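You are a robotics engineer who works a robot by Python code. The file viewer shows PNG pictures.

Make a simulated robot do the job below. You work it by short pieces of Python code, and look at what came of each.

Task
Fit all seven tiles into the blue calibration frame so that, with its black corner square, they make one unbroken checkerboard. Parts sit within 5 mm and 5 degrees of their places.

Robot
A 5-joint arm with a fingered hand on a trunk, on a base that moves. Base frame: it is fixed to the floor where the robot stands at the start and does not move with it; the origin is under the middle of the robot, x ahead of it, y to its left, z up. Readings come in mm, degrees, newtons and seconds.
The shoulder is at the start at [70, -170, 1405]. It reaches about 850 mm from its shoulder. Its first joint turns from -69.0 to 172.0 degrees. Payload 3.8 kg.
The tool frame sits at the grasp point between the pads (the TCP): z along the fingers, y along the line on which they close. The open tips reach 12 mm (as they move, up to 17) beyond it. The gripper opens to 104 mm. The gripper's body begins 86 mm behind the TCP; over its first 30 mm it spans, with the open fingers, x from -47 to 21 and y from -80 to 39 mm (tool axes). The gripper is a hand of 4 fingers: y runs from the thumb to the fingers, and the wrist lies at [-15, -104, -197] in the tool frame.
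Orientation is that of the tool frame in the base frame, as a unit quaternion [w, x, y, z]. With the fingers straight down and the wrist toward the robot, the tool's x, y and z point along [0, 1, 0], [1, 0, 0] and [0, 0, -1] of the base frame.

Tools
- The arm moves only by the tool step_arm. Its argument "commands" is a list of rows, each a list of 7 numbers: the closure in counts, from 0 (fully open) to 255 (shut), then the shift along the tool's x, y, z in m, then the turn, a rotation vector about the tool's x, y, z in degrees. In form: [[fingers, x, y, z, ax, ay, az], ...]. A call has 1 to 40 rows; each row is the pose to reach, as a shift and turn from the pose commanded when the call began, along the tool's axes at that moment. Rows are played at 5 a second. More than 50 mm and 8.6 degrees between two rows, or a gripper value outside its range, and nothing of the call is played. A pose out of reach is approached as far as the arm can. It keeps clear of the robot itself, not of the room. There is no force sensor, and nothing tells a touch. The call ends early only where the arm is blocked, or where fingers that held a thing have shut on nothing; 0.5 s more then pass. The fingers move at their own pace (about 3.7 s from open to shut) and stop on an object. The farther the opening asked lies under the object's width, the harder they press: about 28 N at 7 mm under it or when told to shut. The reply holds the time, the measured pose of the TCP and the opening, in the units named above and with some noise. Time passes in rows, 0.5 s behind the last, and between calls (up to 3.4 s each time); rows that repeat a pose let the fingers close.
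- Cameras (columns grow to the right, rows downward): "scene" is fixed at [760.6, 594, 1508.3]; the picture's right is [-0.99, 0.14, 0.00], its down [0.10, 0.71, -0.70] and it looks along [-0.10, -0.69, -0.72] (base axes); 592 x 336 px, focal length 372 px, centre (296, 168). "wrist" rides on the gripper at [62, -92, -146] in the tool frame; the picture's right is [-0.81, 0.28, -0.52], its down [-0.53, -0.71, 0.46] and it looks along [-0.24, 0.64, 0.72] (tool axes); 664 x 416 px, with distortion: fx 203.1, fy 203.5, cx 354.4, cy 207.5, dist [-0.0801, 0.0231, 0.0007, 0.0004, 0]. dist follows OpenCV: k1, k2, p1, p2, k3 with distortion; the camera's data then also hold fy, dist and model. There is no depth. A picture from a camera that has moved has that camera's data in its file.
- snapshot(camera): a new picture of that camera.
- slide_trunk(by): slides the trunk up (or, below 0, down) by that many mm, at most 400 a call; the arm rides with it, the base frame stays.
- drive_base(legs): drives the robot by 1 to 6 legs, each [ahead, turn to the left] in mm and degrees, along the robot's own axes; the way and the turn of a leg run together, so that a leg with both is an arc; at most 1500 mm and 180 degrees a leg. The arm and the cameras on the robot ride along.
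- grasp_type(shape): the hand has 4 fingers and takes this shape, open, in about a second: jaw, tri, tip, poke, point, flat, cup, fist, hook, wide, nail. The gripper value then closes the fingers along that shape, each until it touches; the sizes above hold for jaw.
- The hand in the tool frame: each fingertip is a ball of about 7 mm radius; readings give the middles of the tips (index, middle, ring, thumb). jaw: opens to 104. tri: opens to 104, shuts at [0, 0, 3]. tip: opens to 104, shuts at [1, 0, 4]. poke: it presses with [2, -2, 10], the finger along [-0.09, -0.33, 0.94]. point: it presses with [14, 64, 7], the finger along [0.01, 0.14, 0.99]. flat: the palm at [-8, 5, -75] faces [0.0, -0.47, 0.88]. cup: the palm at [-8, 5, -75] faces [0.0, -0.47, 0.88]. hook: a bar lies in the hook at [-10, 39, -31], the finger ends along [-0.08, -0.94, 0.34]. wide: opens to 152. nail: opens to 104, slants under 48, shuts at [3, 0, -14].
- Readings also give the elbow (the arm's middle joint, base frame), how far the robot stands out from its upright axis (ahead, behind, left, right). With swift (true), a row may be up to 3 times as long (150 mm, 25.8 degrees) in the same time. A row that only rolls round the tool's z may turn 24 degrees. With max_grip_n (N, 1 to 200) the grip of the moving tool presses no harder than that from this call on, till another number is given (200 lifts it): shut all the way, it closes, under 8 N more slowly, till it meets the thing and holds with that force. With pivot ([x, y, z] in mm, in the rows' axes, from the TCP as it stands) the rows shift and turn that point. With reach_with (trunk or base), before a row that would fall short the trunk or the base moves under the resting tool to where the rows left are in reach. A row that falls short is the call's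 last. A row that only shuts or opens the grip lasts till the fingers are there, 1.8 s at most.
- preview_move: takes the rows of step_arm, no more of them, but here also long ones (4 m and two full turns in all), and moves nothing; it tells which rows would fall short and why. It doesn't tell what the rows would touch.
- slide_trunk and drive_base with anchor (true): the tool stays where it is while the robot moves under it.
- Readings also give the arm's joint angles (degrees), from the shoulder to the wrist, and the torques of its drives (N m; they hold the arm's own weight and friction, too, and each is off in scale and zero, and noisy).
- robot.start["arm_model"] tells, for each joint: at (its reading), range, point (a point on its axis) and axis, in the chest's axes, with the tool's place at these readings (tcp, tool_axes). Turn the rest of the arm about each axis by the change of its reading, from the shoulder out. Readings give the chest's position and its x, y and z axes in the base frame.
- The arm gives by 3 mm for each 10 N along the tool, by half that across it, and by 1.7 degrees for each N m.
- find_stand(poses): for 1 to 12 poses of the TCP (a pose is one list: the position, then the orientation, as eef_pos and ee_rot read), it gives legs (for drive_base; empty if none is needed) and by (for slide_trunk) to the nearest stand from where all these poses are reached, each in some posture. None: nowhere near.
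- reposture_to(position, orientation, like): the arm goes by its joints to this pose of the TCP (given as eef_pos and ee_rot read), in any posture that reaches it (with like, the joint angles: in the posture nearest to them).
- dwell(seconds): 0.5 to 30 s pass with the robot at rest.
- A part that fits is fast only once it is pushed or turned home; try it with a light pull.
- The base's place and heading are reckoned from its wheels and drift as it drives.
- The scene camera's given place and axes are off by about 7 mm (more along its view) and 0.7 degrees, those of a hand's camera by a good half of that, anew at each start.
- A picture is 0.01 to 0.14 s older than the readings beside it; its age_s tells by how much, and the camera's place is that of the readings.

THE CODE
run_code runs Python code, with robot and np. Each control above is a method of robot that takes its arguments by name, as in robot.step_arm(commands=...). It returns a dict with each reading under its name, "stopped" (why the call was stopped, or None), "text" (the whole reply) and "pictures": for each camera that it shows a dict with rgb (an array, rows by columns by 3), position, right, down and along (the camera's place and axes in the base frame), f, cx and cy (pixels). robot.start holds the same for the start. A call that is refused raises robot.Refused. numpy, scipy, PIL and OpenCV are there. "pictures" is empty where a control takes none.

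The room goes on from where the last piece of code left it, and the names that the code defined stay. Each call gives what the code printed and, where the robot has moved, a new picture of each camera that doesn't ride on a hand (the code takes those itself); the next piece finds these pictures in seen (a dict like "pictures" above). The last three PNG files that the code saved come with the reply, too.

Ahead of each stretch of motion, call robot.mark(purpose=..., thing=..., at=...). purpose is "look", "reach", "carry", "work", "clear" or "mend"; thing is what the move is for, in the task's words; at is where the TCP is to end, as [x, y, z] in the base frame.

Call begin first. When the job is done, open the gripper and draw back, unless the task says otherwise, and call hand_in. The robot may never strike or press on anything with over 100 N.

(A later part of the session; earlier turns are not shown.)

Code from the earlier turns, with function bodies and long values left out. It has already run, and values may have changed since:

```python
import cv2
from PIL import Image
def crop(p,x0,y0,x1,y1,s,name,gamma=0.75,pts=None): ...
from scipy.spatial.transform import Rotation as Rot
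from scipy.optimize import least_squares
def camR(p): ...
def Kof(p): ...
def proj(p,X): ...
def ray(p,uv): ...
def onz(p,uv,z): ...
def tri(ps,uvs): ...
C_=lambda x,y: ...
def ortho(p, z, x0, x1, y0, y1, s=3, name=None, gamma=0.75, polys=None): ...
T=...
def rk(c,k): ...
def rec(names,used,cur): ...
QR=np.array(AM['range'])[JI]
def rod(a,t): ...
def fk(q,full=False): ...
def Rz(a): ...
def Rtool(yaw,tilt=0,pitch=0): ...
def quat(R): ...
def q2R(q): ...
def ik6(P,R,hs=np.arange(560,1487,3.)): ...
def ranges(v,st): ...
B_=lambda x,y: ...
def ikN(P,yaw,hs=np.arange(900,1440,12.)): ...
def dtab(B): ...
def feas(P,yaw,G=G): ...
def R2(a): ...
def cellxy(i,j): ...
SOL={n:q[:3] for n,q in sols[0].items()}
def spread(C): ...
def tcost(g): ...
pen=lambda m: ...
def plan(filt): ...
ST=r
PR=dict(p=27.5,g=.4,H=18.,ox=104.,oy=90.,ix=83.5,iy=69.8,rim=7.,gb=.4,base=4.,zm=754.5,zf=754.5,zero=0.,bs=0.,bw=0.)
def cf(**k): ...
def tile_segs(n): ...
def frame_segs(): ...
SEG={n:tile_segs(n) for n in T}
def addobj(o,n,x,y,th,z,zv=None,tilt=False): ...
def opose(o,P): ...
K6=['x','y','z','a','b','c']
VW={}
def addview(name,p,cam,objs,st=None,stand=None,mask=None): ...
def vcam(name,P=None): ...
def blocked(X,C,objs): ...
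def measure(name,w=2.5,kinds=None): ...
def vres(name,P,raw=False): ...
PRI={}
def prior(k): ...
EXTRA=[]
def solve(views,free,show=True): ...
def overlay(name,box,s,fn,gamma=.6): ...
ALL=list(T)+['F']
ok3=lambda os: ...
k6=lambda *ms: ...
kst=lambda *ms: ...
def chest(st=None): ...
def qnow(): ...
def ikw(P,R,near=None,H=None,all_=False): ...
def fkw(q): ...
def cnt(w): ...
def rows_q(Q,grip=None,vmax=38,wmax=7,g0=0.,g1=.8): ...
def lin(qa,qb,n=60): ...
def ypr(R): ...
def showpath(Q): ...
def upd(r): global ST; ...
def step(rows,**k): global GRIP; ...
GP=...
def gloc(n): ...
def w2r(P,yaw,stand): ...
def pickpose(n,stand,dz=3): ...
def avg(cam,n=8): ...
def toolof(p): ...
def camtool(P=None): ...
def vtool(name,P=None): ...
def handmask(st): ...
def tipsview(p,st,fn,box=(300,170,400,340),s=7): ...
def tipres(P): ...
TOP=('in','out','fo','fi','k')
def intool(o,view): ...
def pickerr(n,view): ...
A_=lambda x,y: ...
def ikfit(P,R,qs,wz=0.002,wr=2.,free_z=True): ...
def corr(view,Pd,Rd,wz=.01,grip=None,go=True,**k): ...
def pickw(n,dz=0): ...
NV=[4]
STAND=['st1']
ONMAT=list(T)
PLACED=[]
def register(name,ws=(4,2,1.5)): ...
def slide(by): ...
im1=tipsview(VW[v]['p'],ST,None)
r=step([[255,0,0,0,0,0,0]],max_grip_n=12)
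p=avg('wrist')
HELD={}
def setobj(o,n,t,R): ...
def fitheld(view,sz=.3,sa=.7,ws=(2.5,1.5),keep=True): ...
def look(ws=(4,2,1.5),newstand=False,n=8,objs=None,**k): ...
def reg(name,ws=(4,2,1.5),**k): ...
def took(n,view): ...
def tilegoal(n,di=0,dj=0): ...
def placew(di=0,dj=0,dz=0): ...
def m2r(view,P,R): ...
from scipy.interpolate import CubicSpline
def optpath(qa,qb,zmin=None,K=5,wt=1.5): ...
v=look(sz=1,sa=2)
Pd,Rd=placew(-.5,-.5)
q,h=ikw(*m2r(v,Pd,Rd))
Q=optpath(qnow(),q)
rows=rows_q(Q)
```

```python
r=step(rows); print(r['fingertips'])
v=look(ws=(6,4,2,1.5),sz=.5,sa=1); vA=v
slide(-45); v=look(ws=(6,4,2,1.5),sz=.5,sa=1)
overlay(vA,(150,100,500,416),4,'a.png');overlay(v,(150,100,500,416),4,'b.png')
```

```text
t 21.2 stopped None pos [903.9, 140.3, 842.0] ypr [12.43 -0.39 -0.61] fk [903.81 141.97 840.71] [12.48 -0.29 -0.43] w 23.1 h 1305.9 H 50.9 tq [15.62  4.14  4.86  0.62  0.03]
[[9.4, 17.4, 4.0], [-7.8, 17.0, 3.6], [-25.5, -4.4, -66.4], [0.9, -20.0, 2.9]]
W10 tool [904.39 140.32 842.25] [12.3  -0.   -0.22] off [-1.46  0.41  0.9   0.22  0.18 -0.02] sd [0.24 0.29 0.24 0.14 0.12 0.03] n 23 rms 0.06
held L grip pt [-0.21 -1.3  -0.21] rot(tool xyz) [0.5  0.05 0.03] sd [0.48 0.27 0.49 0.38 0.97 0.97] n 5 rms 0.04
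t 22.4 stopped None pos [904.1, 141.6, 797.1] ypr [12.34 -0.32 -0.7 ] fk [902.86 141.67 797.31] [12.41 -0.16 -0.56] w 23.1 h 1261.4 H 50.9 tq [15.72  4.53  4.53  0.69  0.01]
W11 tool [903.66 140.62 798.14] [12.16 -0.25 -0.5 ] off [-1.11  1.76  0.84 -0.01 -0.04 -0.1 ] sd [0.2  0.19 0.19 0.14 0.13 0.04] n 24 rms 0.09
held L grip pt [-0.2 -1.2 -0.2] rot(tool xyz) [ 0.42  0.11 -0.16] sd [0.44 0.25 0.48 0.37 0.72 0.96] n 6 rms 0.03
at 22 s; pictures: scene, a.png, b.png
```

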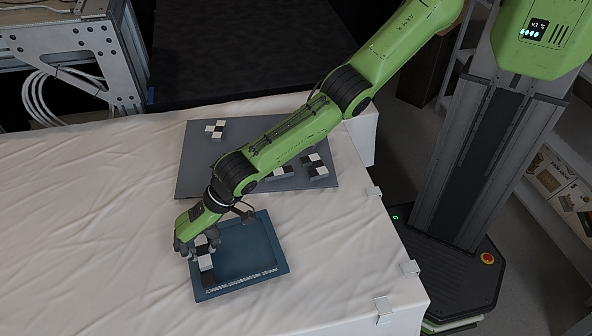

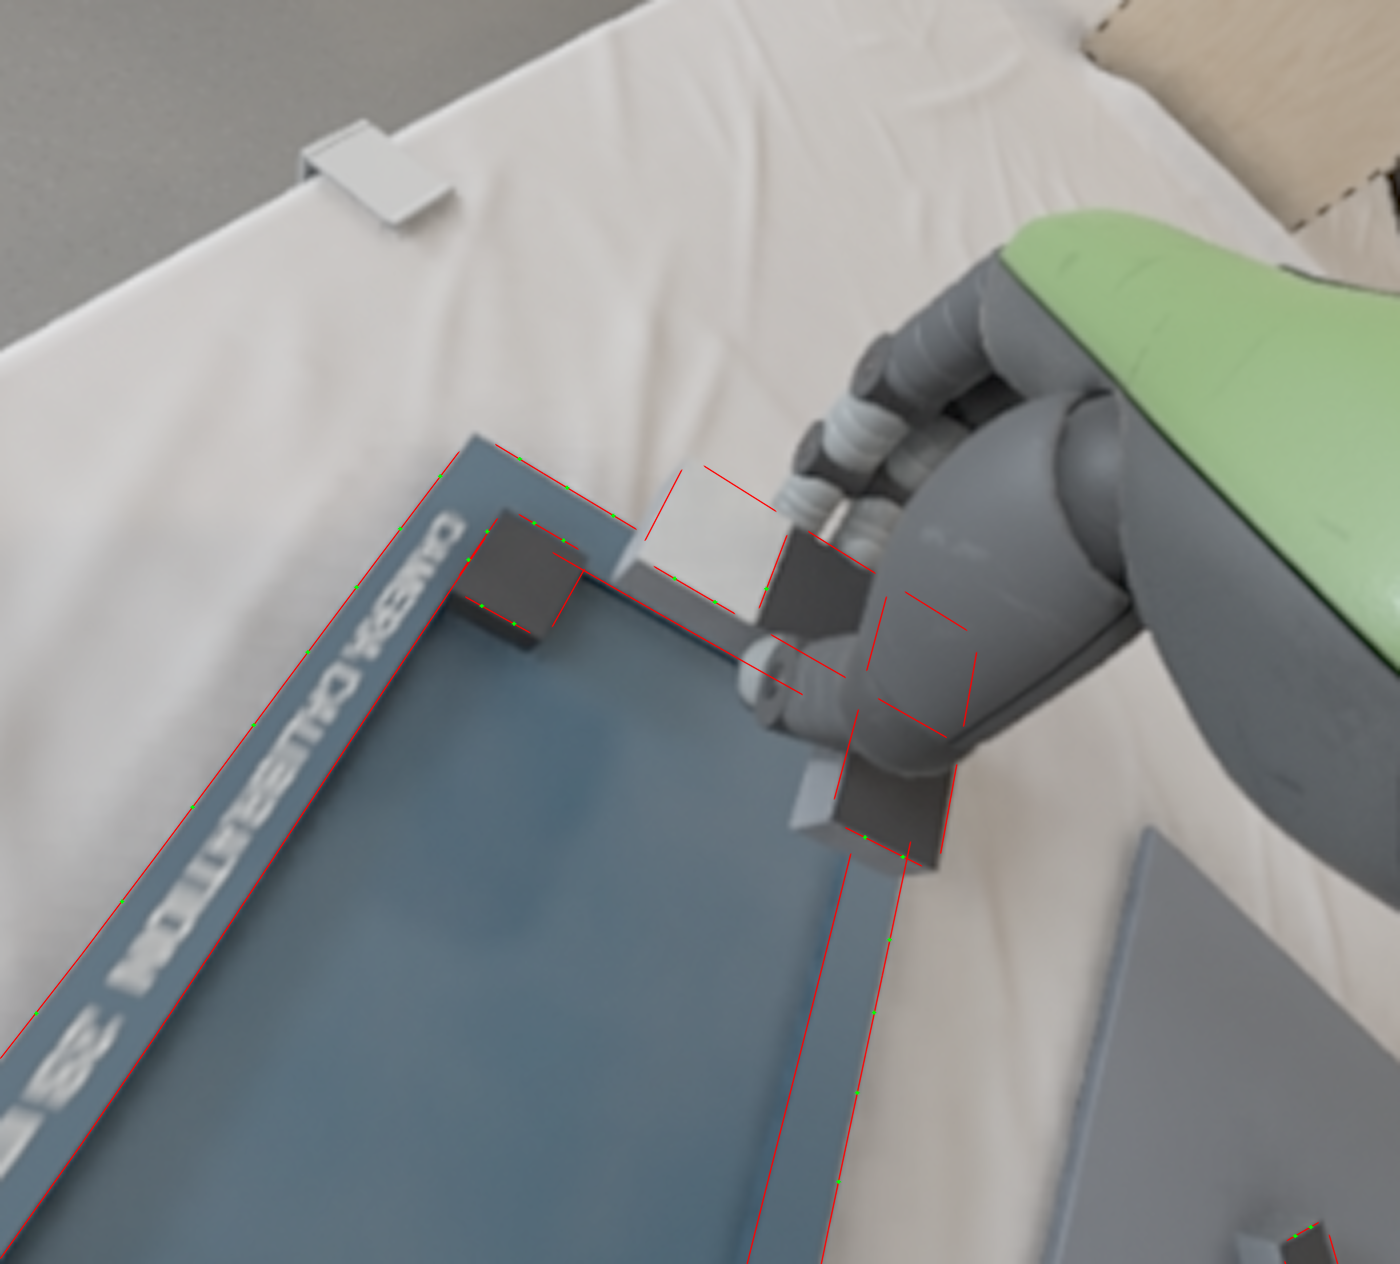

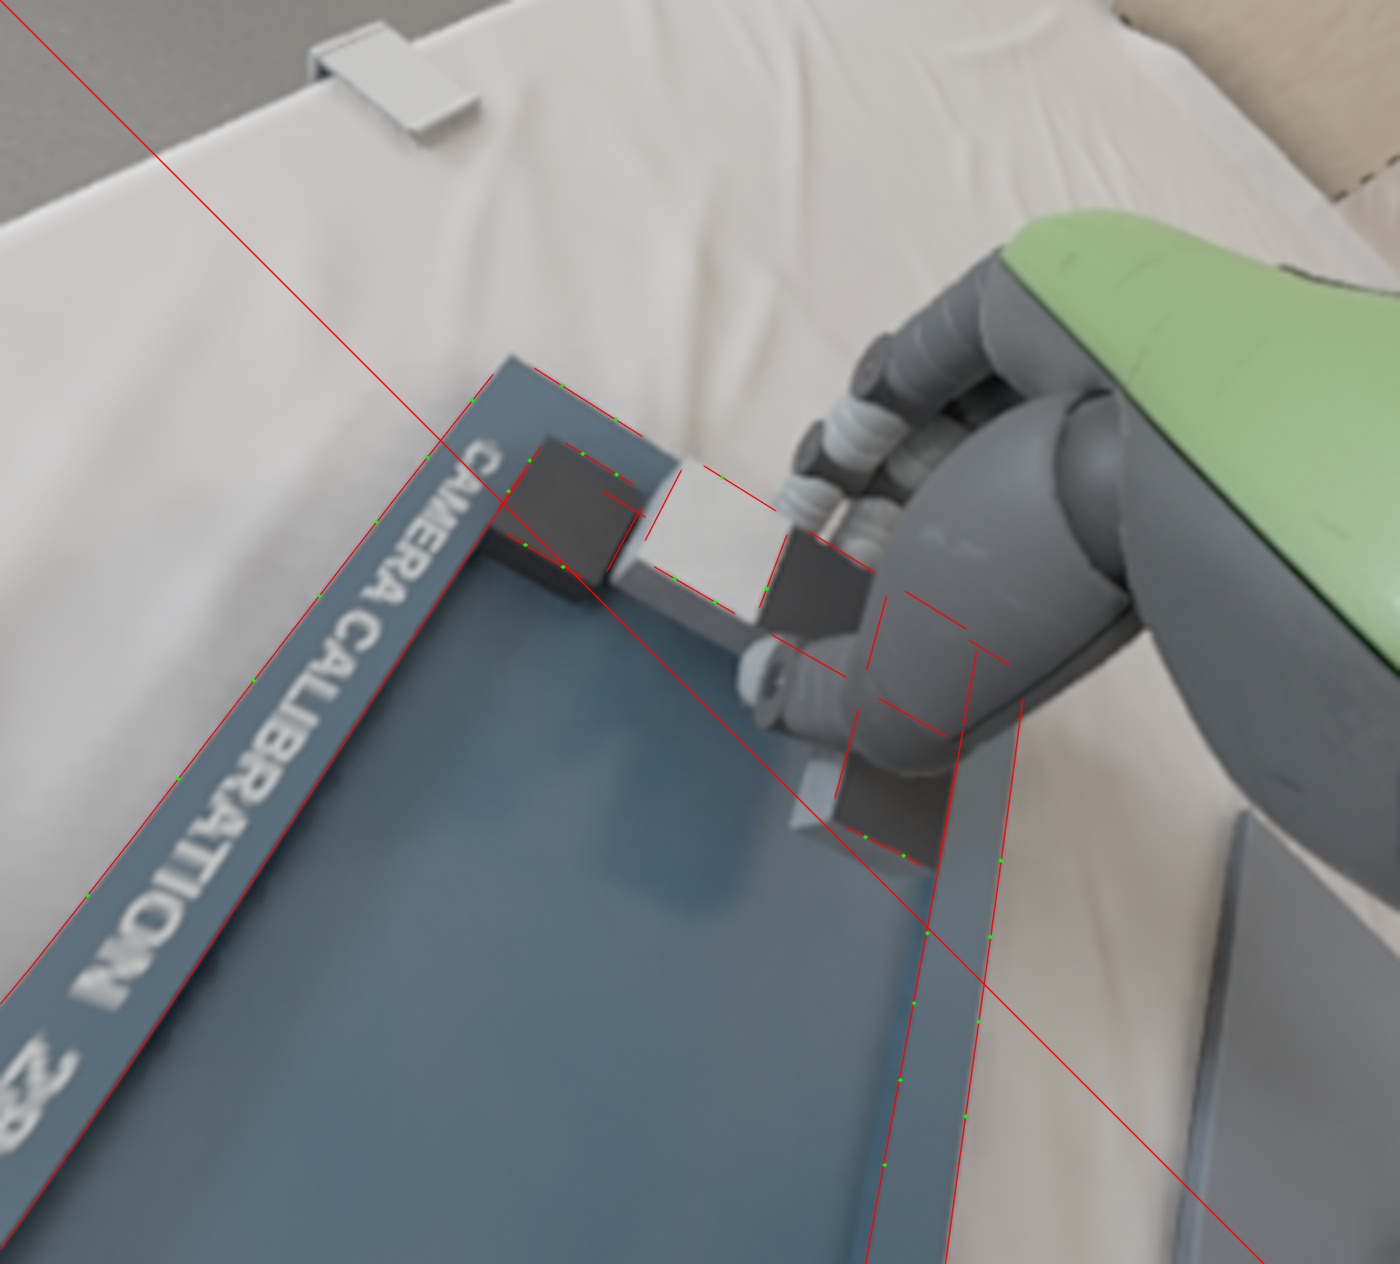

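```python
PR['p']=28.; SHF=['g','ox','oy','ix','iy','rim','gb']
vs=['S0','W0','W2','W3','W4','W7','W10','W11']
for n in vs[3:]:
    for k in K6: PRI[n+'.'+k]=(0,1 if k in'xyz' else .15)
for it in range(2):
    for n in vs: measure(n,1.5,TOP)
    solve(vs,ok3(ALL)+['zm','zf']+kst('st1')+k6('ms')+SHF+['bs','bw']+k6('mw',*vs[1:]),it==1)
def fortho(view,z,s=5,ext=(112,98),gain=None):
    t,R=opose('F',PR); xs=np.arange(-ext[0],ext[0],1/s);ys=np.arange(ext[1],-ext[1],-1/s);X,Y=np.meshgrid(xs,ys)
    uv=proj(vcam(view),np.c_[X.ravel(),Y.ravel(),np.full(X.size,z)]@R.T+t).astype(np.float32)
    im=cv2.remap(VW[view]['p']['rgb'].astype(np.float32),uv[:,0].reshape(X.shape),uv[:,1].reshape(X.shape),cv2.INTER_CUBIC)
    im=(np.clip((im-gain[0])*gain[1],0,255) if gain else 255*(np.clip(im,0,255)/255)**.65).astype(np.uint8).copy()
    for i in range(7):
        for j in range(6):
            cv2.drawMarker(im,(int(round(((i-3)*28+ext[0])*s)),int(round((ext[1]-(j-2.5)*28)*s))),(255,0,0),cv2.MARKER_CROSS,14,1)
    return im
Image.fromarray(fortho('W10',PR['rim'],6,gain=(15,3))).save('a.png');Image.fromarray(fortho('W11',PR['rim'],6,gain=(15,3))).save('b.png')
```

```text
U.x=605.47(0.32) U.y=-146.13(0.25) U.t=13.41(0.07) I.x=685.69(0.31) I.y=-109.41(0.23) I.t=9.45(0.16) V.x=585.22(0.36) V.y=-232.73(0.28) V.t=-40.84(0.09) Y.x=721.65(0.37) Y.y=-246.99(0.23) Y.t=-16.64(0.08) N.x=798.87(0.34) N.y=-173.95(0.23) N.t=36.43(0.10) L.x=719.98(0.40) L.y=-308.25(0.28) L.t=-26.00(0.11) T.x=876.74(0.43) T.y=-309.86(0.30) T.t=-11.81(0.18) F.x=839.02(0.33) F.y=122.95(0.16) F.t=12.23(0.06) zm=751.78(0.55) zf=753.96(0.56) st1.x=1.79(0.44) st1.y=1.44(0.87) st1.c=-0.06(0.07) ms.x=7.44(1.00) ms.y=3.31(0.82) ms.z=-2.04(0.63) ms.a=-0.11(0.04) ms.b=-0.57(0.06) ms.c=-0.14(0.04) g=0.53(0.02) ox=104.74(0.08) oy=89.84(0.08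) ix=84.07(0.14) iy=70.07(0.14) rim=5.38(0.11) gb=0.09(0.06) bs=0.07(0.01) bw=-0.04(0.01) mw.x=1.22(0.44) mw.y=0.36(0.37) mw.z=2.82(0.57) mw.a=0.13(0.05) mw.b=-0.11(0.06) mw.c=-0.19(0.06)
{'S0': (205, 0.07), 'W0': (177, 0.06), 'W2': (118, 0.08), 'W3': (151, 0.08), 'W4': (143, 0.07), 'W7': (152, 0.08), 'W10': (29, 0.04), 'W11': (30, 0.05)}
at 22 s; pictures: a.png, b.png
```

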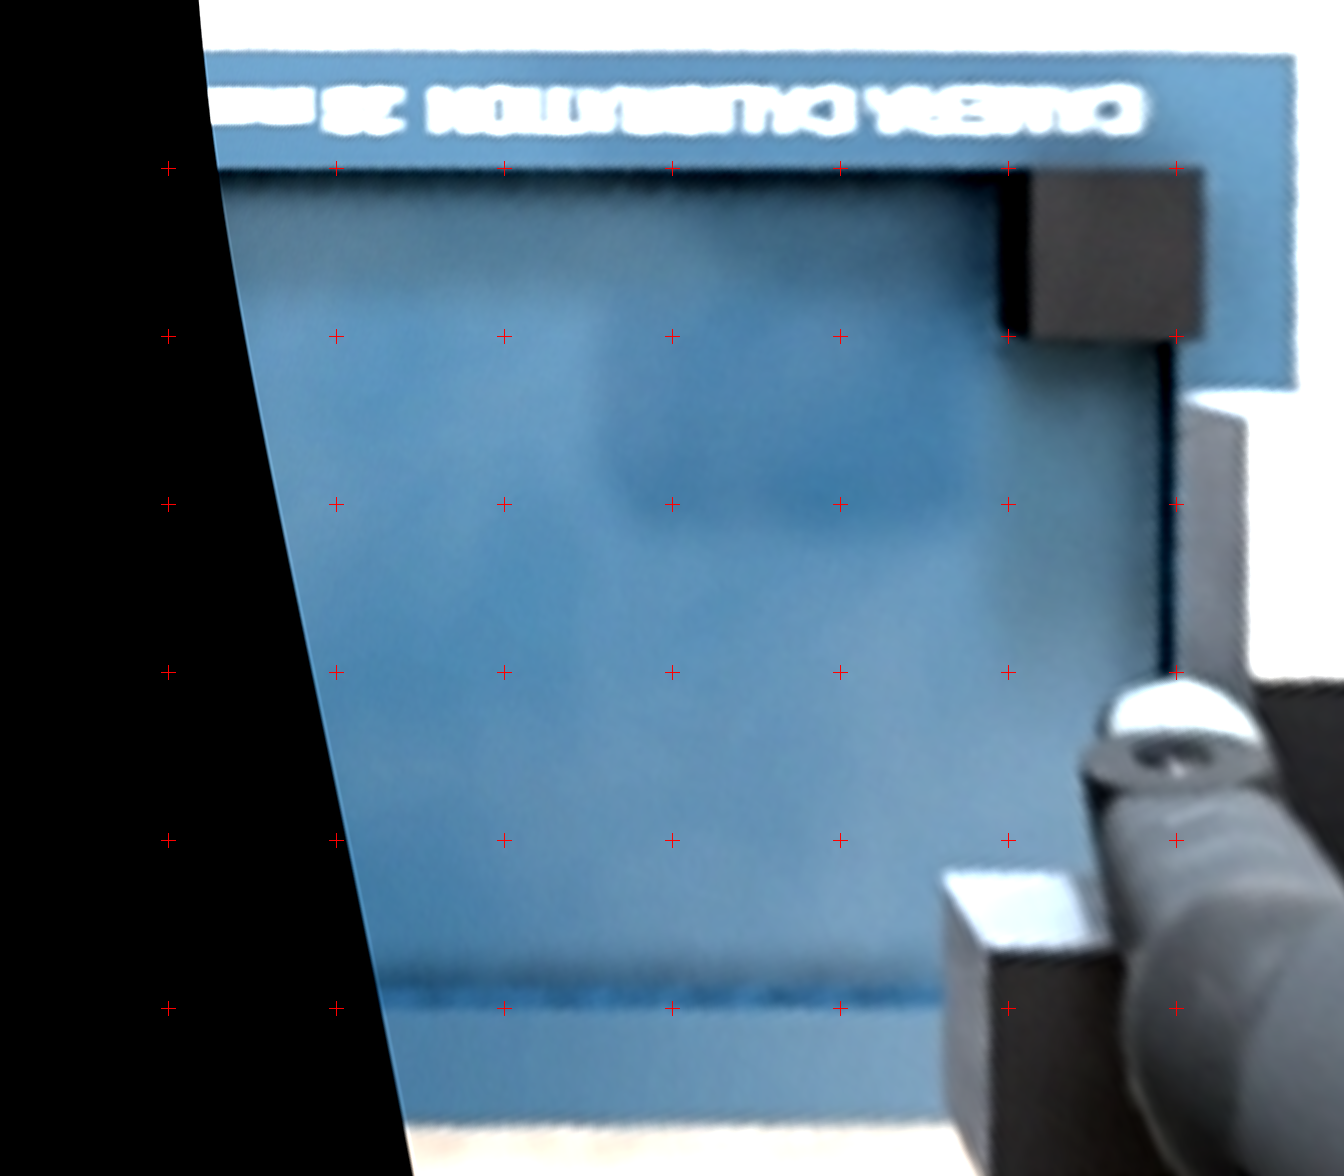

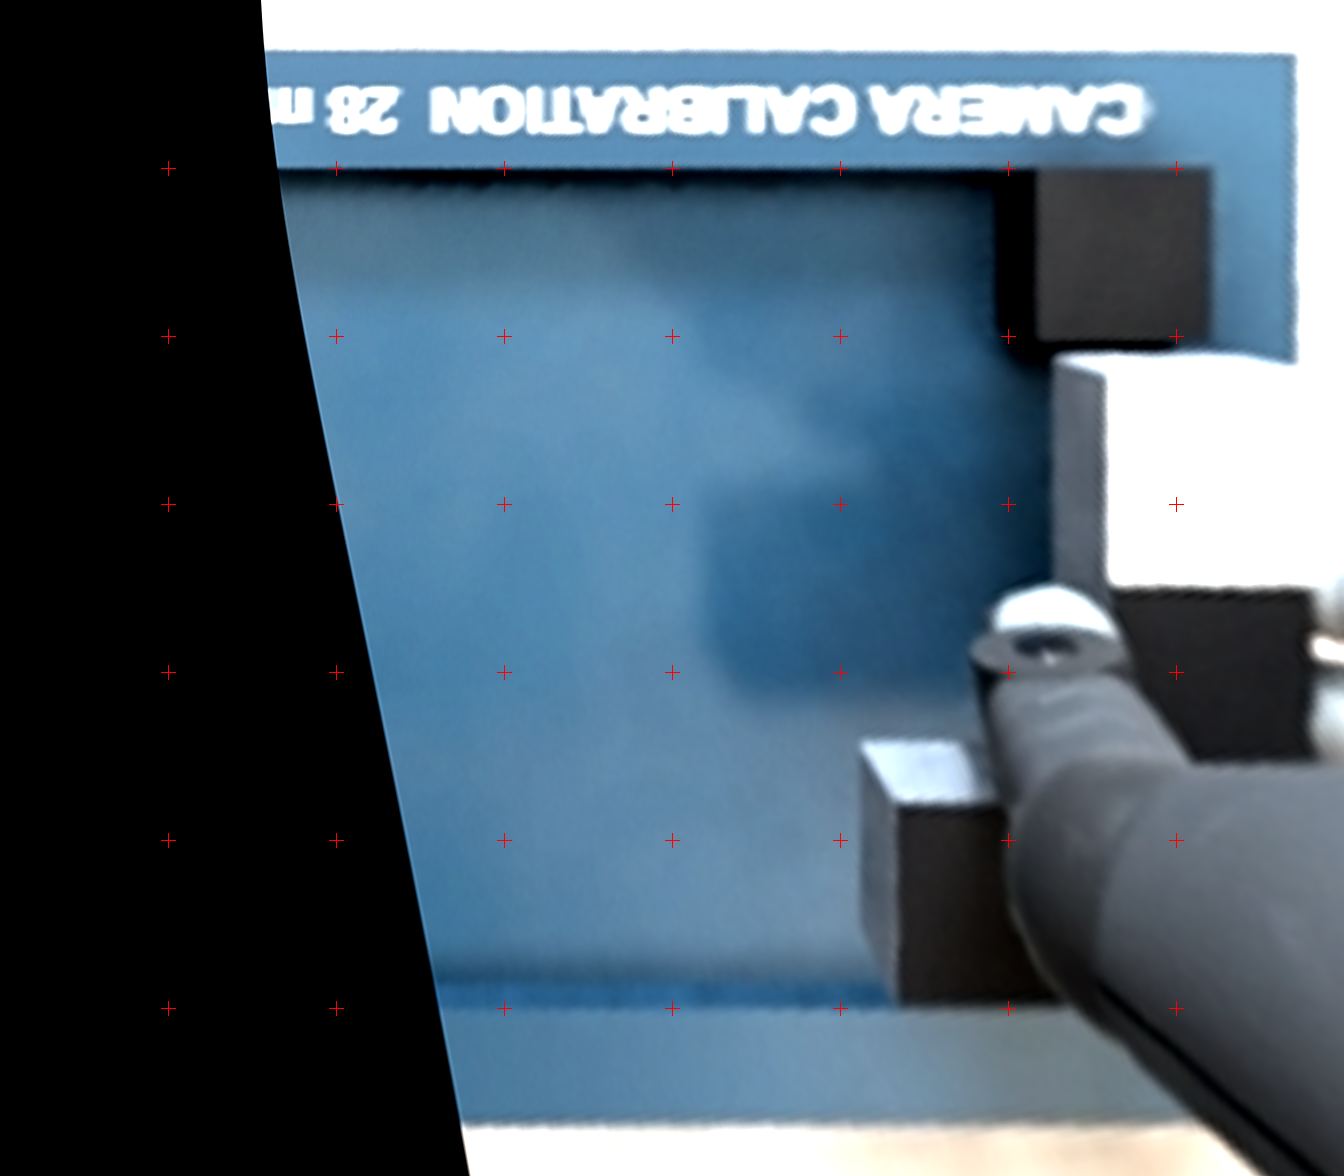

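```python
def tile_segs(n,parts):
    t=T[n];cs=set(t['c']);S=[]
    for c in t['c']:
        blk=(c[0]+c[1]+t['b0'])%2==1
        for d in((1,0),(0,1),(-1,0),(0,-1)):
            inner=(c[0]+d[0],c[1]+d[1]) in cs
            if inner and blk: continue
            e=(-d[1],d[0]); g=0 if inner else 1
            for s0,s1 in zip(parts[:-1],parts[1:]):
                pt=lambda s,top:np.array([cf(p=c[0]+d[0]/2+e[0]*s,g=-g*d[0]),cf(p=c[1]+d[1]/2+e[1]*s,g=-g*d[1]),cf(H=top)])
                S.append(dict(A=pt(s0,1),B=pt(s1,1),d=np.r_[d,0.],pol=(0 if blk else -1),kind='in' if inner else 'out'))
                if not inner: S.append(dict(A=pt(s0,0),B=pt(s1,0),d=np.r_[d,0.],pol=0,kind='bot'))
    return S
for n in 'UIVYNLT': T[n+'h']=T[n]; SEG[n+'h']=tile_segs(n,np.linspace(-.4,.4,6))
def fitheld(view,sz=.3,sa=.7,ws=(2.5,1.2),keep=True,kinds=('in','out'),more=(),sxy=2):
    n=HELD['n'];p,R=vtool(view); o='h'+view; setobj(o,n+'h',p+R@HELD['t'],R@HELD['R'])
    V=VW[view]; objs=[x for x in V['objs'] if x!=o]; obs=[b for b in V['obs'] if b['o']!=o]; grp=V['grp']; V['objs']=[o]
    ks=[o+'.'+k for k in 'xyztab']
    for k,s in zip(ks,(sxy,sxy,sz,3,sa,sa)): PRI[k]=(PR[k],s)
    E=EXTRA[:];EXTRA[:]=[]
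    for w in ws: measure(view,w,kinds if w<2 else('in','out')); sd=solve([view],ks+list(more),False)
    EXTRA[:]=E; t,Ro=intool(o,view); l,y=gloc(n); r=vres(view,PR,True)[o]
    V['objs']=objs+[o]; V['obs']+=obs; V['grp']={**grp,**V['grp']}
    print('held',n,'grip pt',t+Ro@np.r_[l,PR['H']],'rot(tool xyz)',np.degrees(Rot.from_matrix(Ro@Rtool(y)).as_rotvec()),'sd',np.array(list(sd.values())),'n',len(r),'rms %.2f'%np.sqrt(np.mean(r**2)))
    if keep: HELD.update(t=t,R=Ro)
def relgoal(n,t,Ro):
    tg,Rg=tilegoal(n); RF=opose('F',PR)[1]; C=np.array([np.r_[c,0]*28. for c in T[n]['c']]); D=((C@Ro.T+t)-(C@Rg.T+tg))@RF
    print(n,'off i,j,z',D.mean(0),'rot i,j,z',np.degrees(Rot.from_matrix(RF.T@Ro@Rg.T@RF).as_rotvec()),'zrange',D[:,2].min().round(1),D[:,2].max().round(1)); return D.mean(0)
def placeerr(view):
    p,R=vtool(view); return relgoal(HELD['n'],p+R@HELD['t'],R@HELD['R'])
t,R=intool('L','W7'); HELD.update(t=t,R=R)
for n in('W8','W9','W10','W11'): reg(n,(1.5,))
placeerr('W11')
for n in('W9','W10','W11'):
    fitheld(n,keep=False,kinds=('in','out','bot'),sz=.05,sa=.05,sxy=.05); g=VW[n]['grp']['h'+n]; r=vres(n,PR,True)['h'+n]; print(r[g['kind']=='bot'])
overlay('W11',(260,180,420,340),7,'a.png')
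```

```text
W8 tool [ 742.85 -318.14  766.34] [63.77 -0.02 -0.  ] off [-0.96 -0.27 -1.44  0.16  0.06  0.  ] sd [0.05 0.06 0.08 0.01 0.02 0.02] n 147 rms 0.09
held L grip pt [-0.49 -1.04 -0.71] rot(tool xyz) [ 0.71 -0.34 -0.06] sd [0.24 0.13 0.26 0.21 0.29 0.39] n 18 rms 0.19
W9 tool [ 742.49 -318.46  815.75] [63.81  0.07  0.06] off [-0.73  0.34  1.3   0.02  0.02  0.03] sd [0.06 0.06 0.08 0.01 0.02 0.01] n 145 rms 0.07
held L grip pt [-0.19 -1.72 -0.73] rot(tool xyz) [ 0.48 -0.38  0.18] sd [0.24 0.13 0.26 0.17 0.32 0.34] n 18 rms 0.09
W10 tool [904.64 140.35 841.92] [12.36 -0.11 -0.35] off [-0.92 -0.24  0.57  0.15  0.03 -0.05] sd [0.25 0.28 0.23 0.13 0.12 0.03] n 23 rms 0.03
held L grip pt [-0.06 -1.66 -0.71] rot(tool xyz) [ 0.34 -0.4   0.17] sd [0.28 0.13 0.28 0.17 0.57 0.38] n 15 rms 0.44
W11 tool [904.03 140.46 797.94] [12.26 -0.19 -0.52] off [-0.45  0.94  0.65  0.06 -0.05 -0.09] sd [0.19 0.17 0.18 0.13 0.13 0.04] n 24 rms 0.06
held L grip pt [-0.07 -1.58 -0.71] rot(tool xyz) [ 0.19 -0.45  0.09] sd [0.26 0.13 0.27 0.17 0.42 0.36] n 18 rms 0.06
L off i,j,z [-4.26  0.31 29.24] rot i,j,z [-0.64 -0.33 -0.06] zrange 28.9 29.5
held L grip pt [-0.13 -1.65 -0.71] rot(tool xyz) [ 0.19 -0.45  0.14] sd [0.04 0.03 0.04 0.06 0.05 0.05] n 29 rms 0.12
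[-0.21 -0.2  -0.14 -0.24 -0.22 -0.08 -0.04 -0.11 -0.05 -0.03  0.05]
held L grip pt [-0.07 -1.65 -0.7 ] rot(tool xyz) [ 0.2  -0.45  0.18] sd [0.04 0.04 0.04 0.07 0.05 0.05] n 25 rms 0.49
[-0.6  -0.76 -0.8  -0.78 -0.84 -0.24 -0.46 -0.09 -0.25 -0.23]
held L grip pt [-0.06 -1.61 -0.71] rot(tool xyz) [ 0.2  -0.45  0.15] sd [0.04 0.04 0.04 0.07 0.05 0.05] n 29 rms 0.16
[-0.03 -0.1  -0.07 -0.15 -0.06 -0.24 -0.43 -0.23 -0.24 -0.32 -0.32]
at 22 s; pictures: a.png
```

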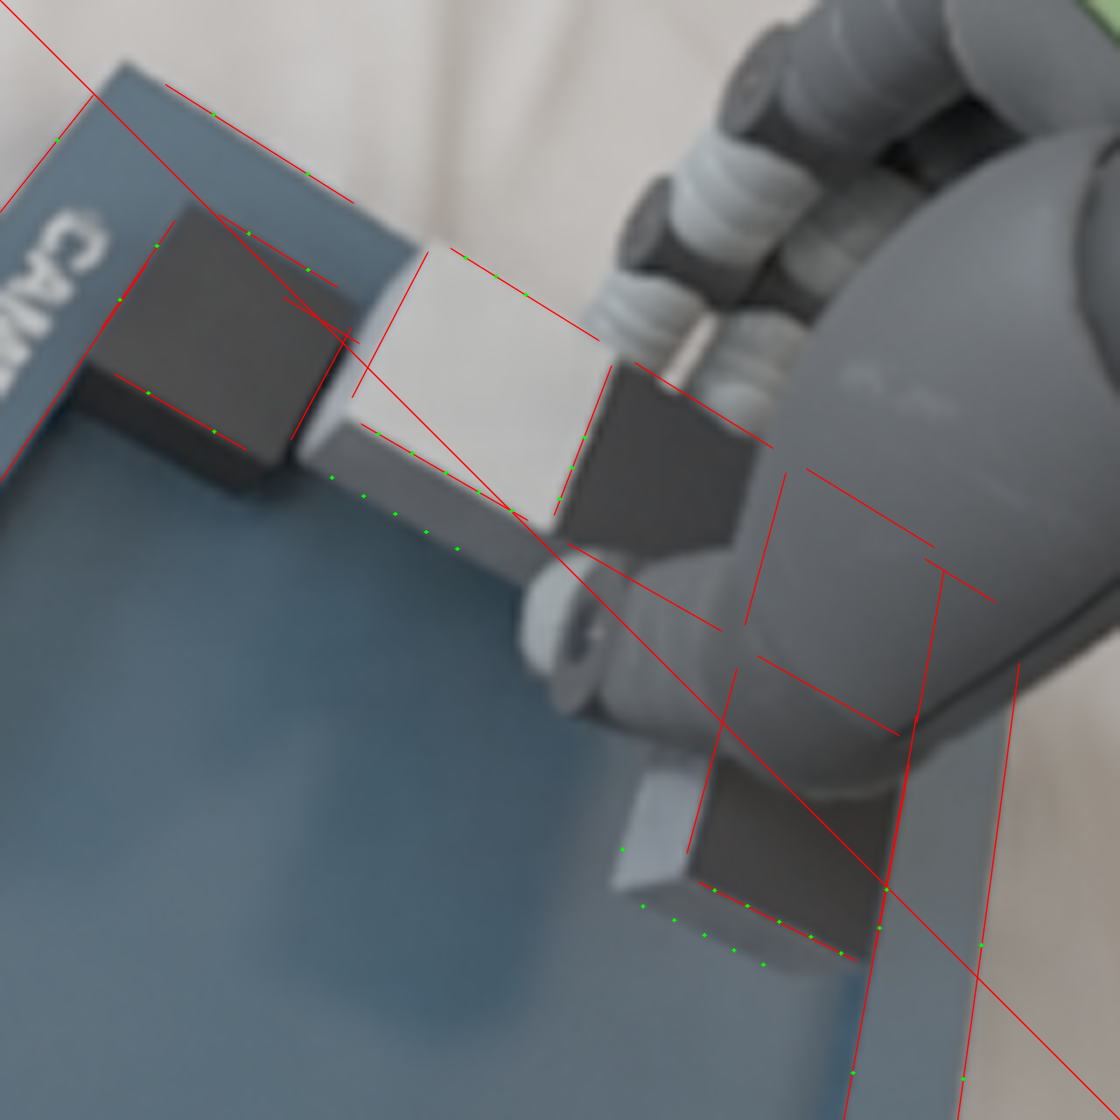

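```python
PR['H']=16.;PR['zm']-=.5;PR['zf']-=.5;PR['rim']+=.5;HELD['t']=HELD['t']-HELD['R'][:,2]*.5
corr('W11',*placew(-1.2,-1.2)); v=look(); d=placeerr(v)
if d[0]<0 and d[1]<-.1:
    slide(-(d[2]-2)); v=look(); d=placeerr(v)
overlay(v,(230,150,420,350),6,'a.png')
```

```text
corr move [  3.42  -0.95 -16.15] dq [  3.74  -0.29 -10.36   6.85  -1.  ] res [0. 0.] [-0.01 -0.   -0.  ]
t 23.4 stopped None pos [907.3, 140.3, 779.4] ypr [12.66  0.3  -0.2 ] fk [906.56 140.36 779.85] [12.76  0.29 -0.24] w 22.2 h 1261.4 H 50.9 tq [16.33  3.72  4.79  0.59  0.02]
W12 tool [907.6  139.08 780.43] [12.6   0.26 -0.15] off [-1.79  0.54 -0.11  0.11  0.   -0.05] sd [0.16 0.12 0.15 0.12 0.11 0.04] n 27 rms 0.04
held L grip pt [-0.48 -1.31 -0.27] rot(tool xyz) [0.22 0.18 0.63] sd [0.24 0.13 0.26 0.2  0.32 0.37] n 18 rms 0.22
L off i,j,z [-0.94 -1.9  11.17] rot i,j,z [ 0.44  0.06 -0.26] zrange 11.0 11.4
t 24.2 stopped None pos [908.0, 140.6, 770.6] ypr [12.66  0.14 -0.18] fk [908.28 139.9  771.13] [12.66  0.27 -0.28] w 22.2 h 1250.9 H 50.9 tq [16.    4.21  4.03  0.64  0.01]
W13 tool [907.95 139.19 772.32] [12.6   0.29 -0.18] off [-0.69 -0.94 -0.39  0.02  0.01 -0.04] sd [0.15 0.11 0.14 0.11 0.1  0.04] n 27 rms 0.06
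held L grip pt [-0.49 -1.3  -0.28] rot(tool xyz) [0.28 0.09 0.64] sd [0.24 0.13 0.26 0.21 0.32 0.36] n 18 rms 0.29
L off i,j,z [-0.58 -1.89  3.07] rot i,j,z [ 0.38  0.1  -0.27] zrange 2.9 3.3
at 24 s; pictures: scene, a.png
```

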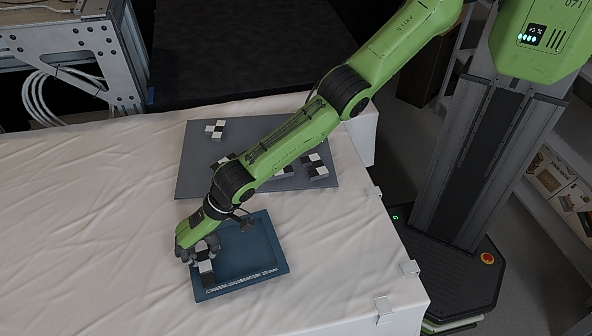

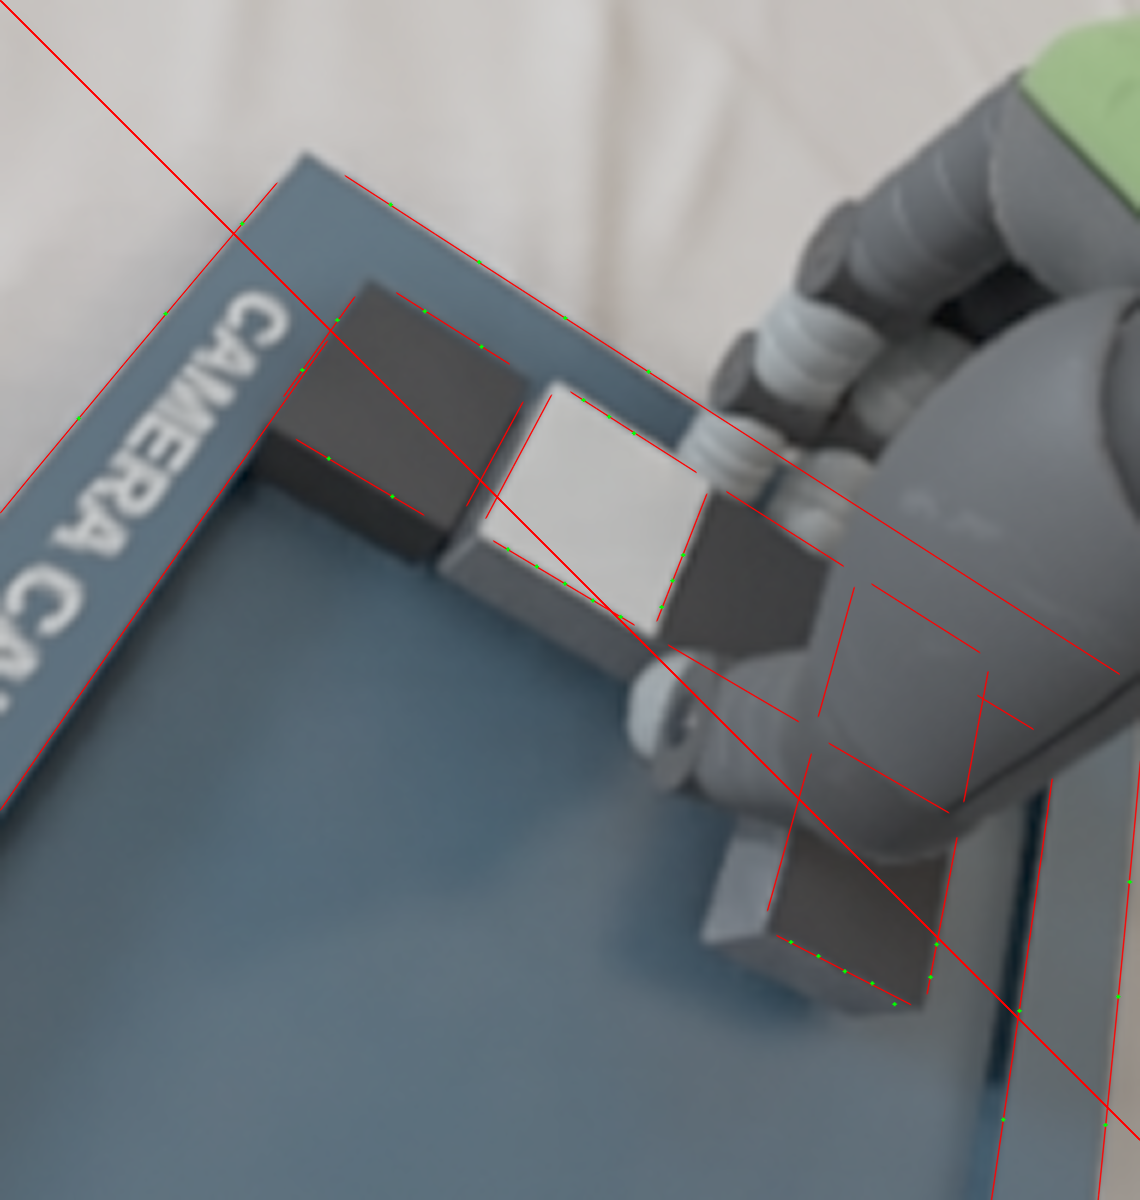

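```python
print(ST['fingertips'])
def corr(view,Pd,Rd,dz=0,wz=.02,zlim=(-8,12),grip=None,go=True,**k):
    p,R=vtool(view); q=qnow(); pf,Rf=fkw(q); Q=Rf@R.T
    Pt=pf+Q@np.r_[(Pd-p)[:2],dz]; Rt=Q@Rd
    q2=ikfit(Pt,Rt,q,wz); p2,R2_=fkw(q2); m=p2[2]-pf[2]
    if not zlim[0]<=m<=zlim[1]:
        Pt[2]=pf[2]+np.clip(m,*zlim); q2=ikfit(Pt,Rt,q,2); p2,R2_=fkw(q2)
    print('corr move',p2-pf,'dq',q2-q,'res',(p2-Pt)[:2],np.degrees(Rot.from_matrix(R2_@Rt.T).as_rotvec()))
    rows=rows_q(lin(q,q2,10),grip,vmax=15,wmax=3)
    if go: step(rows,**k)
    return rows
corr(v,*placew(.6,.7),dz=-1.8,wz=2); print(ST['fingertips']); v=look(); d=placeerr(v)
overlay(v,(230,150,420,350),6,'a.png')
```

```text
[[9.4, 17.4, 4.0], [-9.2, 17.4, 4.4], [-25.5, -4.4, -66.4], [0.9, -20.0, 2.9]]
corr move [ 0.35  2.67 -1.76] dq [ 1.48 -0.22 -3.15  1.98 -0.9 ] res [-0.14 -0.24] [0.44 0.18 0.31]
t 24.9 stopped None pos [907.6, 141.7, 769.8] ypr [13.24  0.28 -0.36] fk [908.08 141.88 769.44] [13.23  0.3  -0.36] w 22.2 h 1251.0 H 50.9 tq [15.59  2.45  3.96  0.52  0.03]
[[8.8, 16.6, 4.1], [-9.2, 17.4, 4.4], [-25.5, -4.4, -66.4], [0.9, -20.0, 2.9]]
W14 tool [908.11 141.29 770.92] [13.09  0.26 -0.28] off [-1.21  0.17  1.06  0.08 -0.03 -0.03] sd [0.16 0.11 0.14 0.12 0.1  0.04] n 26 rms 0.07
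held L grip pt [-0.56 -1.36 -0.23] rot(tool xyz) [0.22 0.15 0.68] sd [0.24 0.12 0.26 0.2  0.32 0.35] n 18 rms 0.14
L off i,j,z [ 0.1  -0.01  1.6 ] rot i,j,z [ 0.4  -0.06  0.18] zrange 1.4 1.9
at 25 s; pictures: scene, a.png
```

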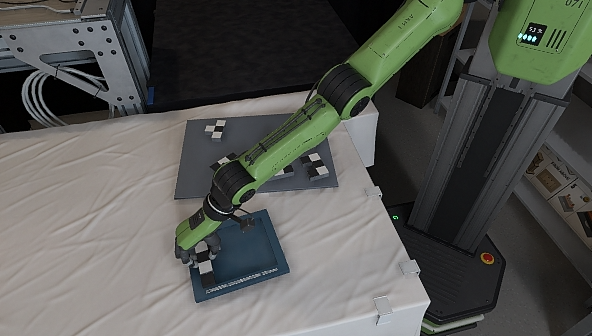

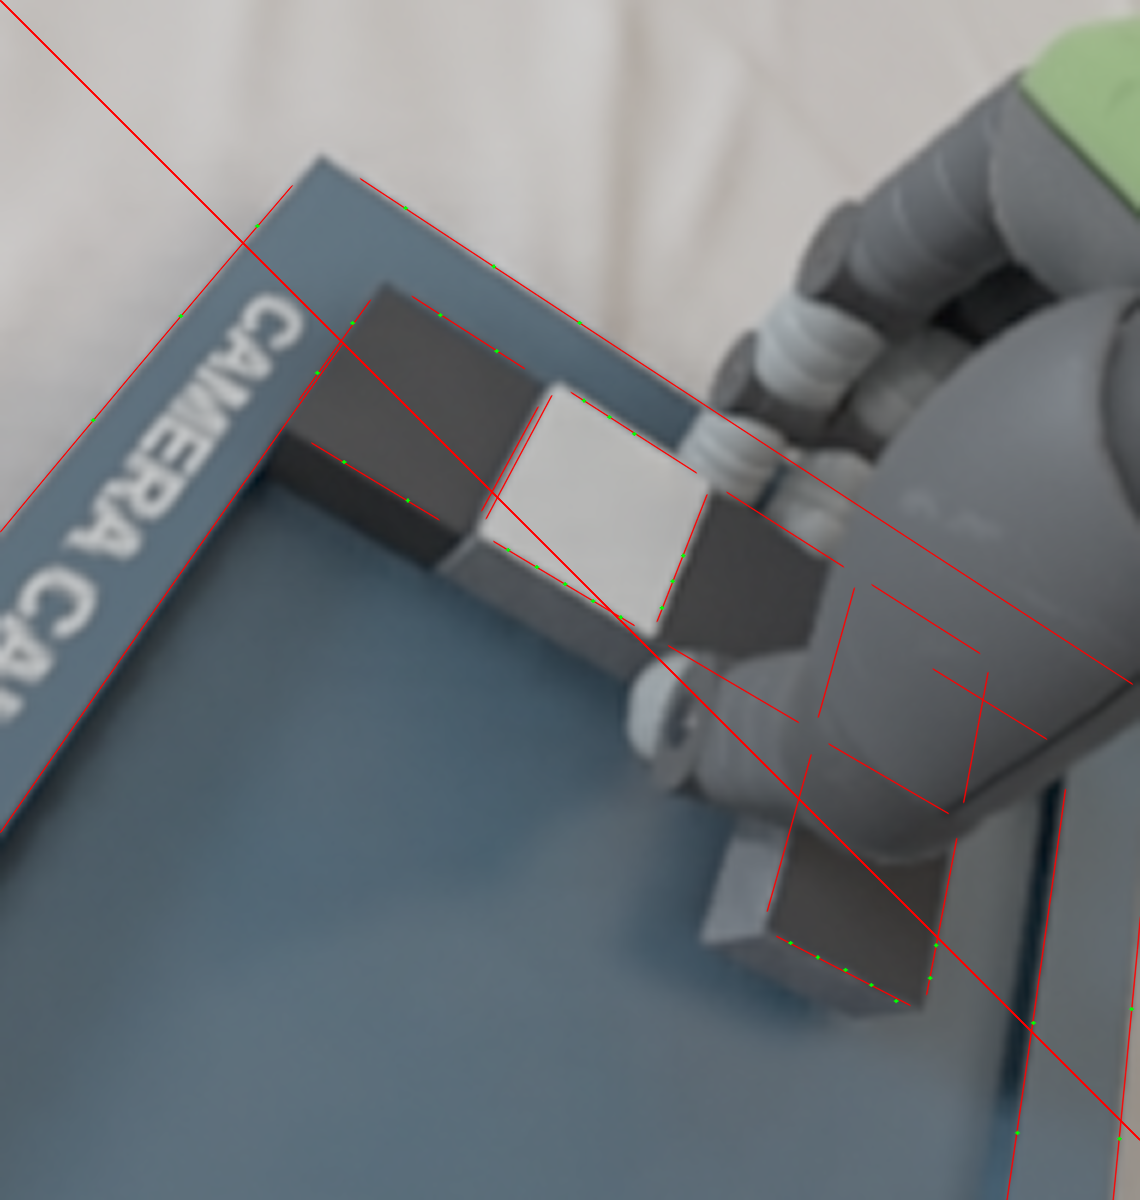

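```python
robot.mark(purpose='clear',thing='L-shaped tile',at=[908,141,850])
step([[cnt(38),0,0,0,0,0,0]]); print(ST['fingertips'])
def released():
    n=HELD['n'];HELD.clear();t,R=tilegoal(n); addobj('p'+n,n,t[0],t[1],PR['F.t']+90*GP[n][2],'zf'); PLACED.append('p'+n)
def fitplaced(views,free=None):
    E=EXTRA[:];EXTRA[:]=[]; ks=ok3(free or PLACED)
    for k in ks: PRI[k]=(PR[k],1)
    for w in(2,1.2):
        for n in views: measure(n,w,TOP)
        sd=solve(views,ks+k6(*[n for n in views if n[0]=='W']),False)
    EXTRA[:]=E
    for o in free or PLACED: relgoal(o[1],*opose(o,PR)); print('    sd',np.array([sd[k] for k in ok3([o])]))
released(); v=look(); fitplaced([v])
for n in 'VITNUY': print(n,[(s[0].round(),round(s[1])) for s in ikw(*m2r(v,*pickw(n,-.5)),all_=True)])
overlay(v,(230,150,420,350),6,'a.png')
```

```text
t 26.4 stopped None pos [907.1, 142.0, 769.4] ypr [13.24  0.28 -0.36] fk [906.85 142.65 768.59] [13.32  0.29 -0.25] w 41.6 h 1251.0 H 50.9 tq [14.51  3.53  3.81  0.34  0.02]
[[8.7, 28.9, 3.7], [-8.0, 28.7, 4.3], [-25.7, -6.7, -56.1], [0.6, -27.1, 3.1]]
W15 tool [908.03 142.11 770.74] [13.17  0.13 -0.22] off [-0.97  0.38  0.75 -0.07  0.01  0.  ] sd [0.13 0.07 0.11 0.08 0.1  0.04] n 34 rms 0.07
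L off i,j,z [-1.35  0.47  0.  ] rot i,j,z [0.   0.   1.08] zrange 0.0 0.0
    sd [0.09 0.12 0.18]
V [(array([-52.,  51.,  90.,  -2.,  52.]), 1351)]
I [(array([   4.,   30.,   86., -112.,  123.]), 1279)]
T [(array([ 43.,  51.,  12., -81., 108.]), 1207)]
N [(array([ 10.,  37.,  56., -73.,  96.]), 1328)]
U []
Y [(array([-23.,  41.,  83., -52.,  87.]), 1363)]
at 26 s; pictures: scene, a.png
```

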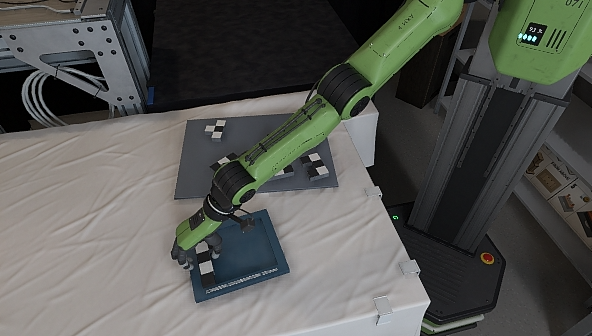

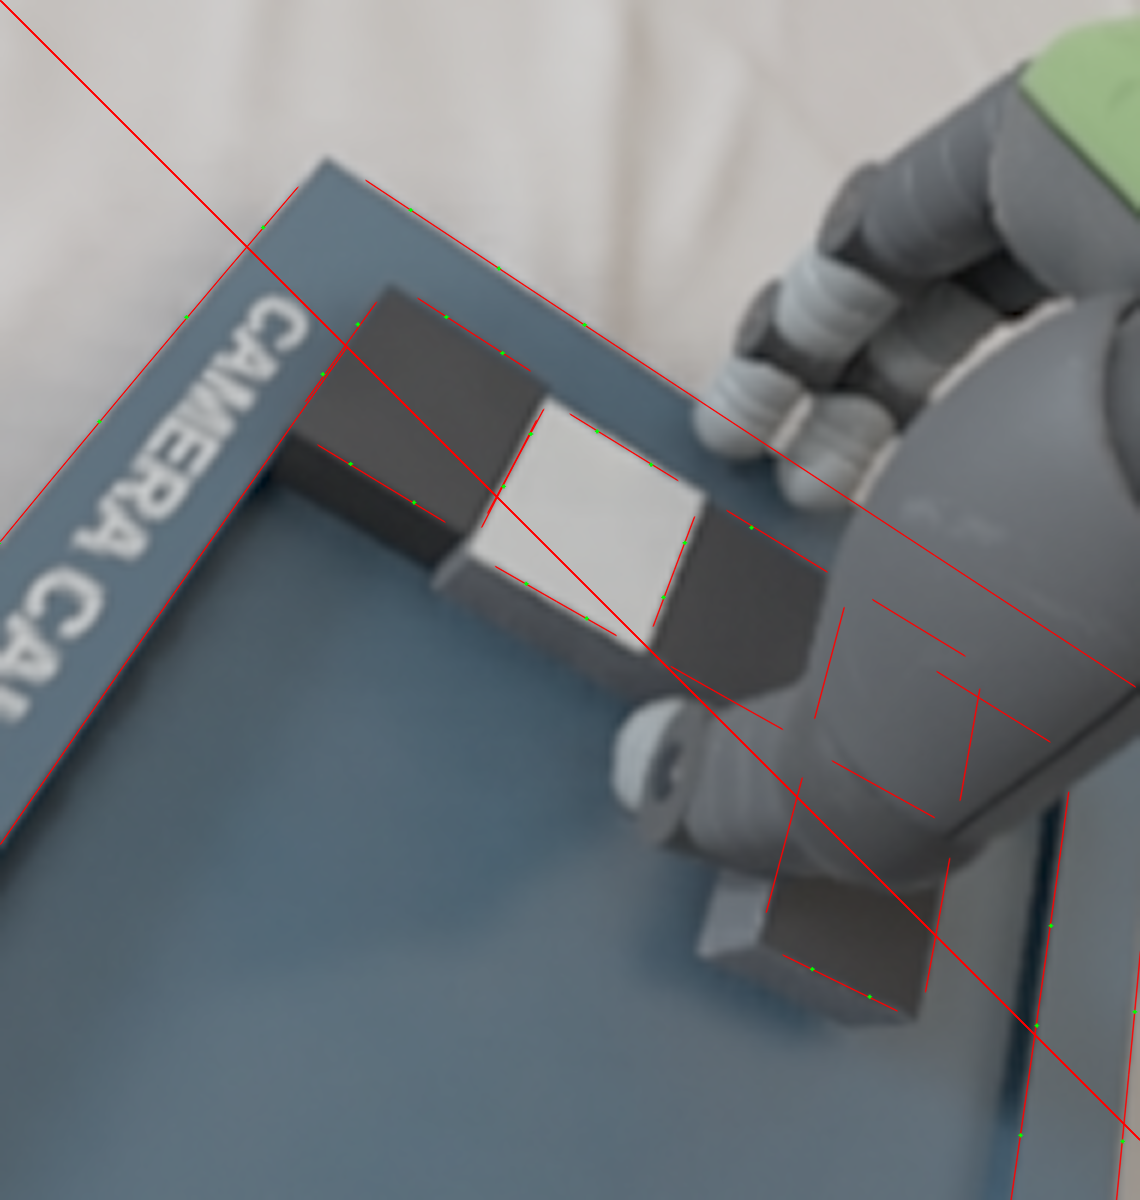

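```python
def nudge(view,di,dj,dz=0,**k):
    p,R=vtool(view); RF=opose('F',PR)[1]; return corr(view,p+RF@[di,dj,0],R,dz=dz,wz=2,zlim=(-30,60),**k)
robot.mark(purpose='work',thing='L-shaped tile',at=[914,143,771])
nudge(v,7,0,0.2); print(ST['fingertips']); v=look(); fitplaced([v])
overlay(v,(230,150,420,350),6,'a.png')
```

```text
corr move [5.85 0.85 0.35] dq [ 4.85  0.13 -9.88  6.14 -1.71] res [-0.99 -0.65] [ 0.73 -0.32  0.36]
t 27.2 stopped None pos [913.1, 142.9, 770.0] ypr [13.24  0.96 -0.85] fk [912.99 142.68 768.87] [13.26  1.01 -0.77] w 38.5 h 1250.9 H 50.9 tq [16.16  3.58  4.12  0.58  0.01]
[[8.5, 24.9, 3.4], [-8.0, 25.3, 4.0], [-25.7, -6.7, -56.1], [-0.4, -28.4, 3.4]]
W16 tool [911.59 142.32 770.56] [13.23  0.69 -0.72] off [-3.35 -0.51  0.39 -0.25 -0.05 -0.09] sd [0.1  0.06 0.11 0.08 0.11 0.04] n 34 rms 0.09
L off i,j,z [0.08 0.6  0.  ] rot i,j,z [ 0.    0.   -0.24] zrange 0.0 0.0
    sd [0.09 0.12 0.16]
at 27 s; pictures: scene, a.png
```

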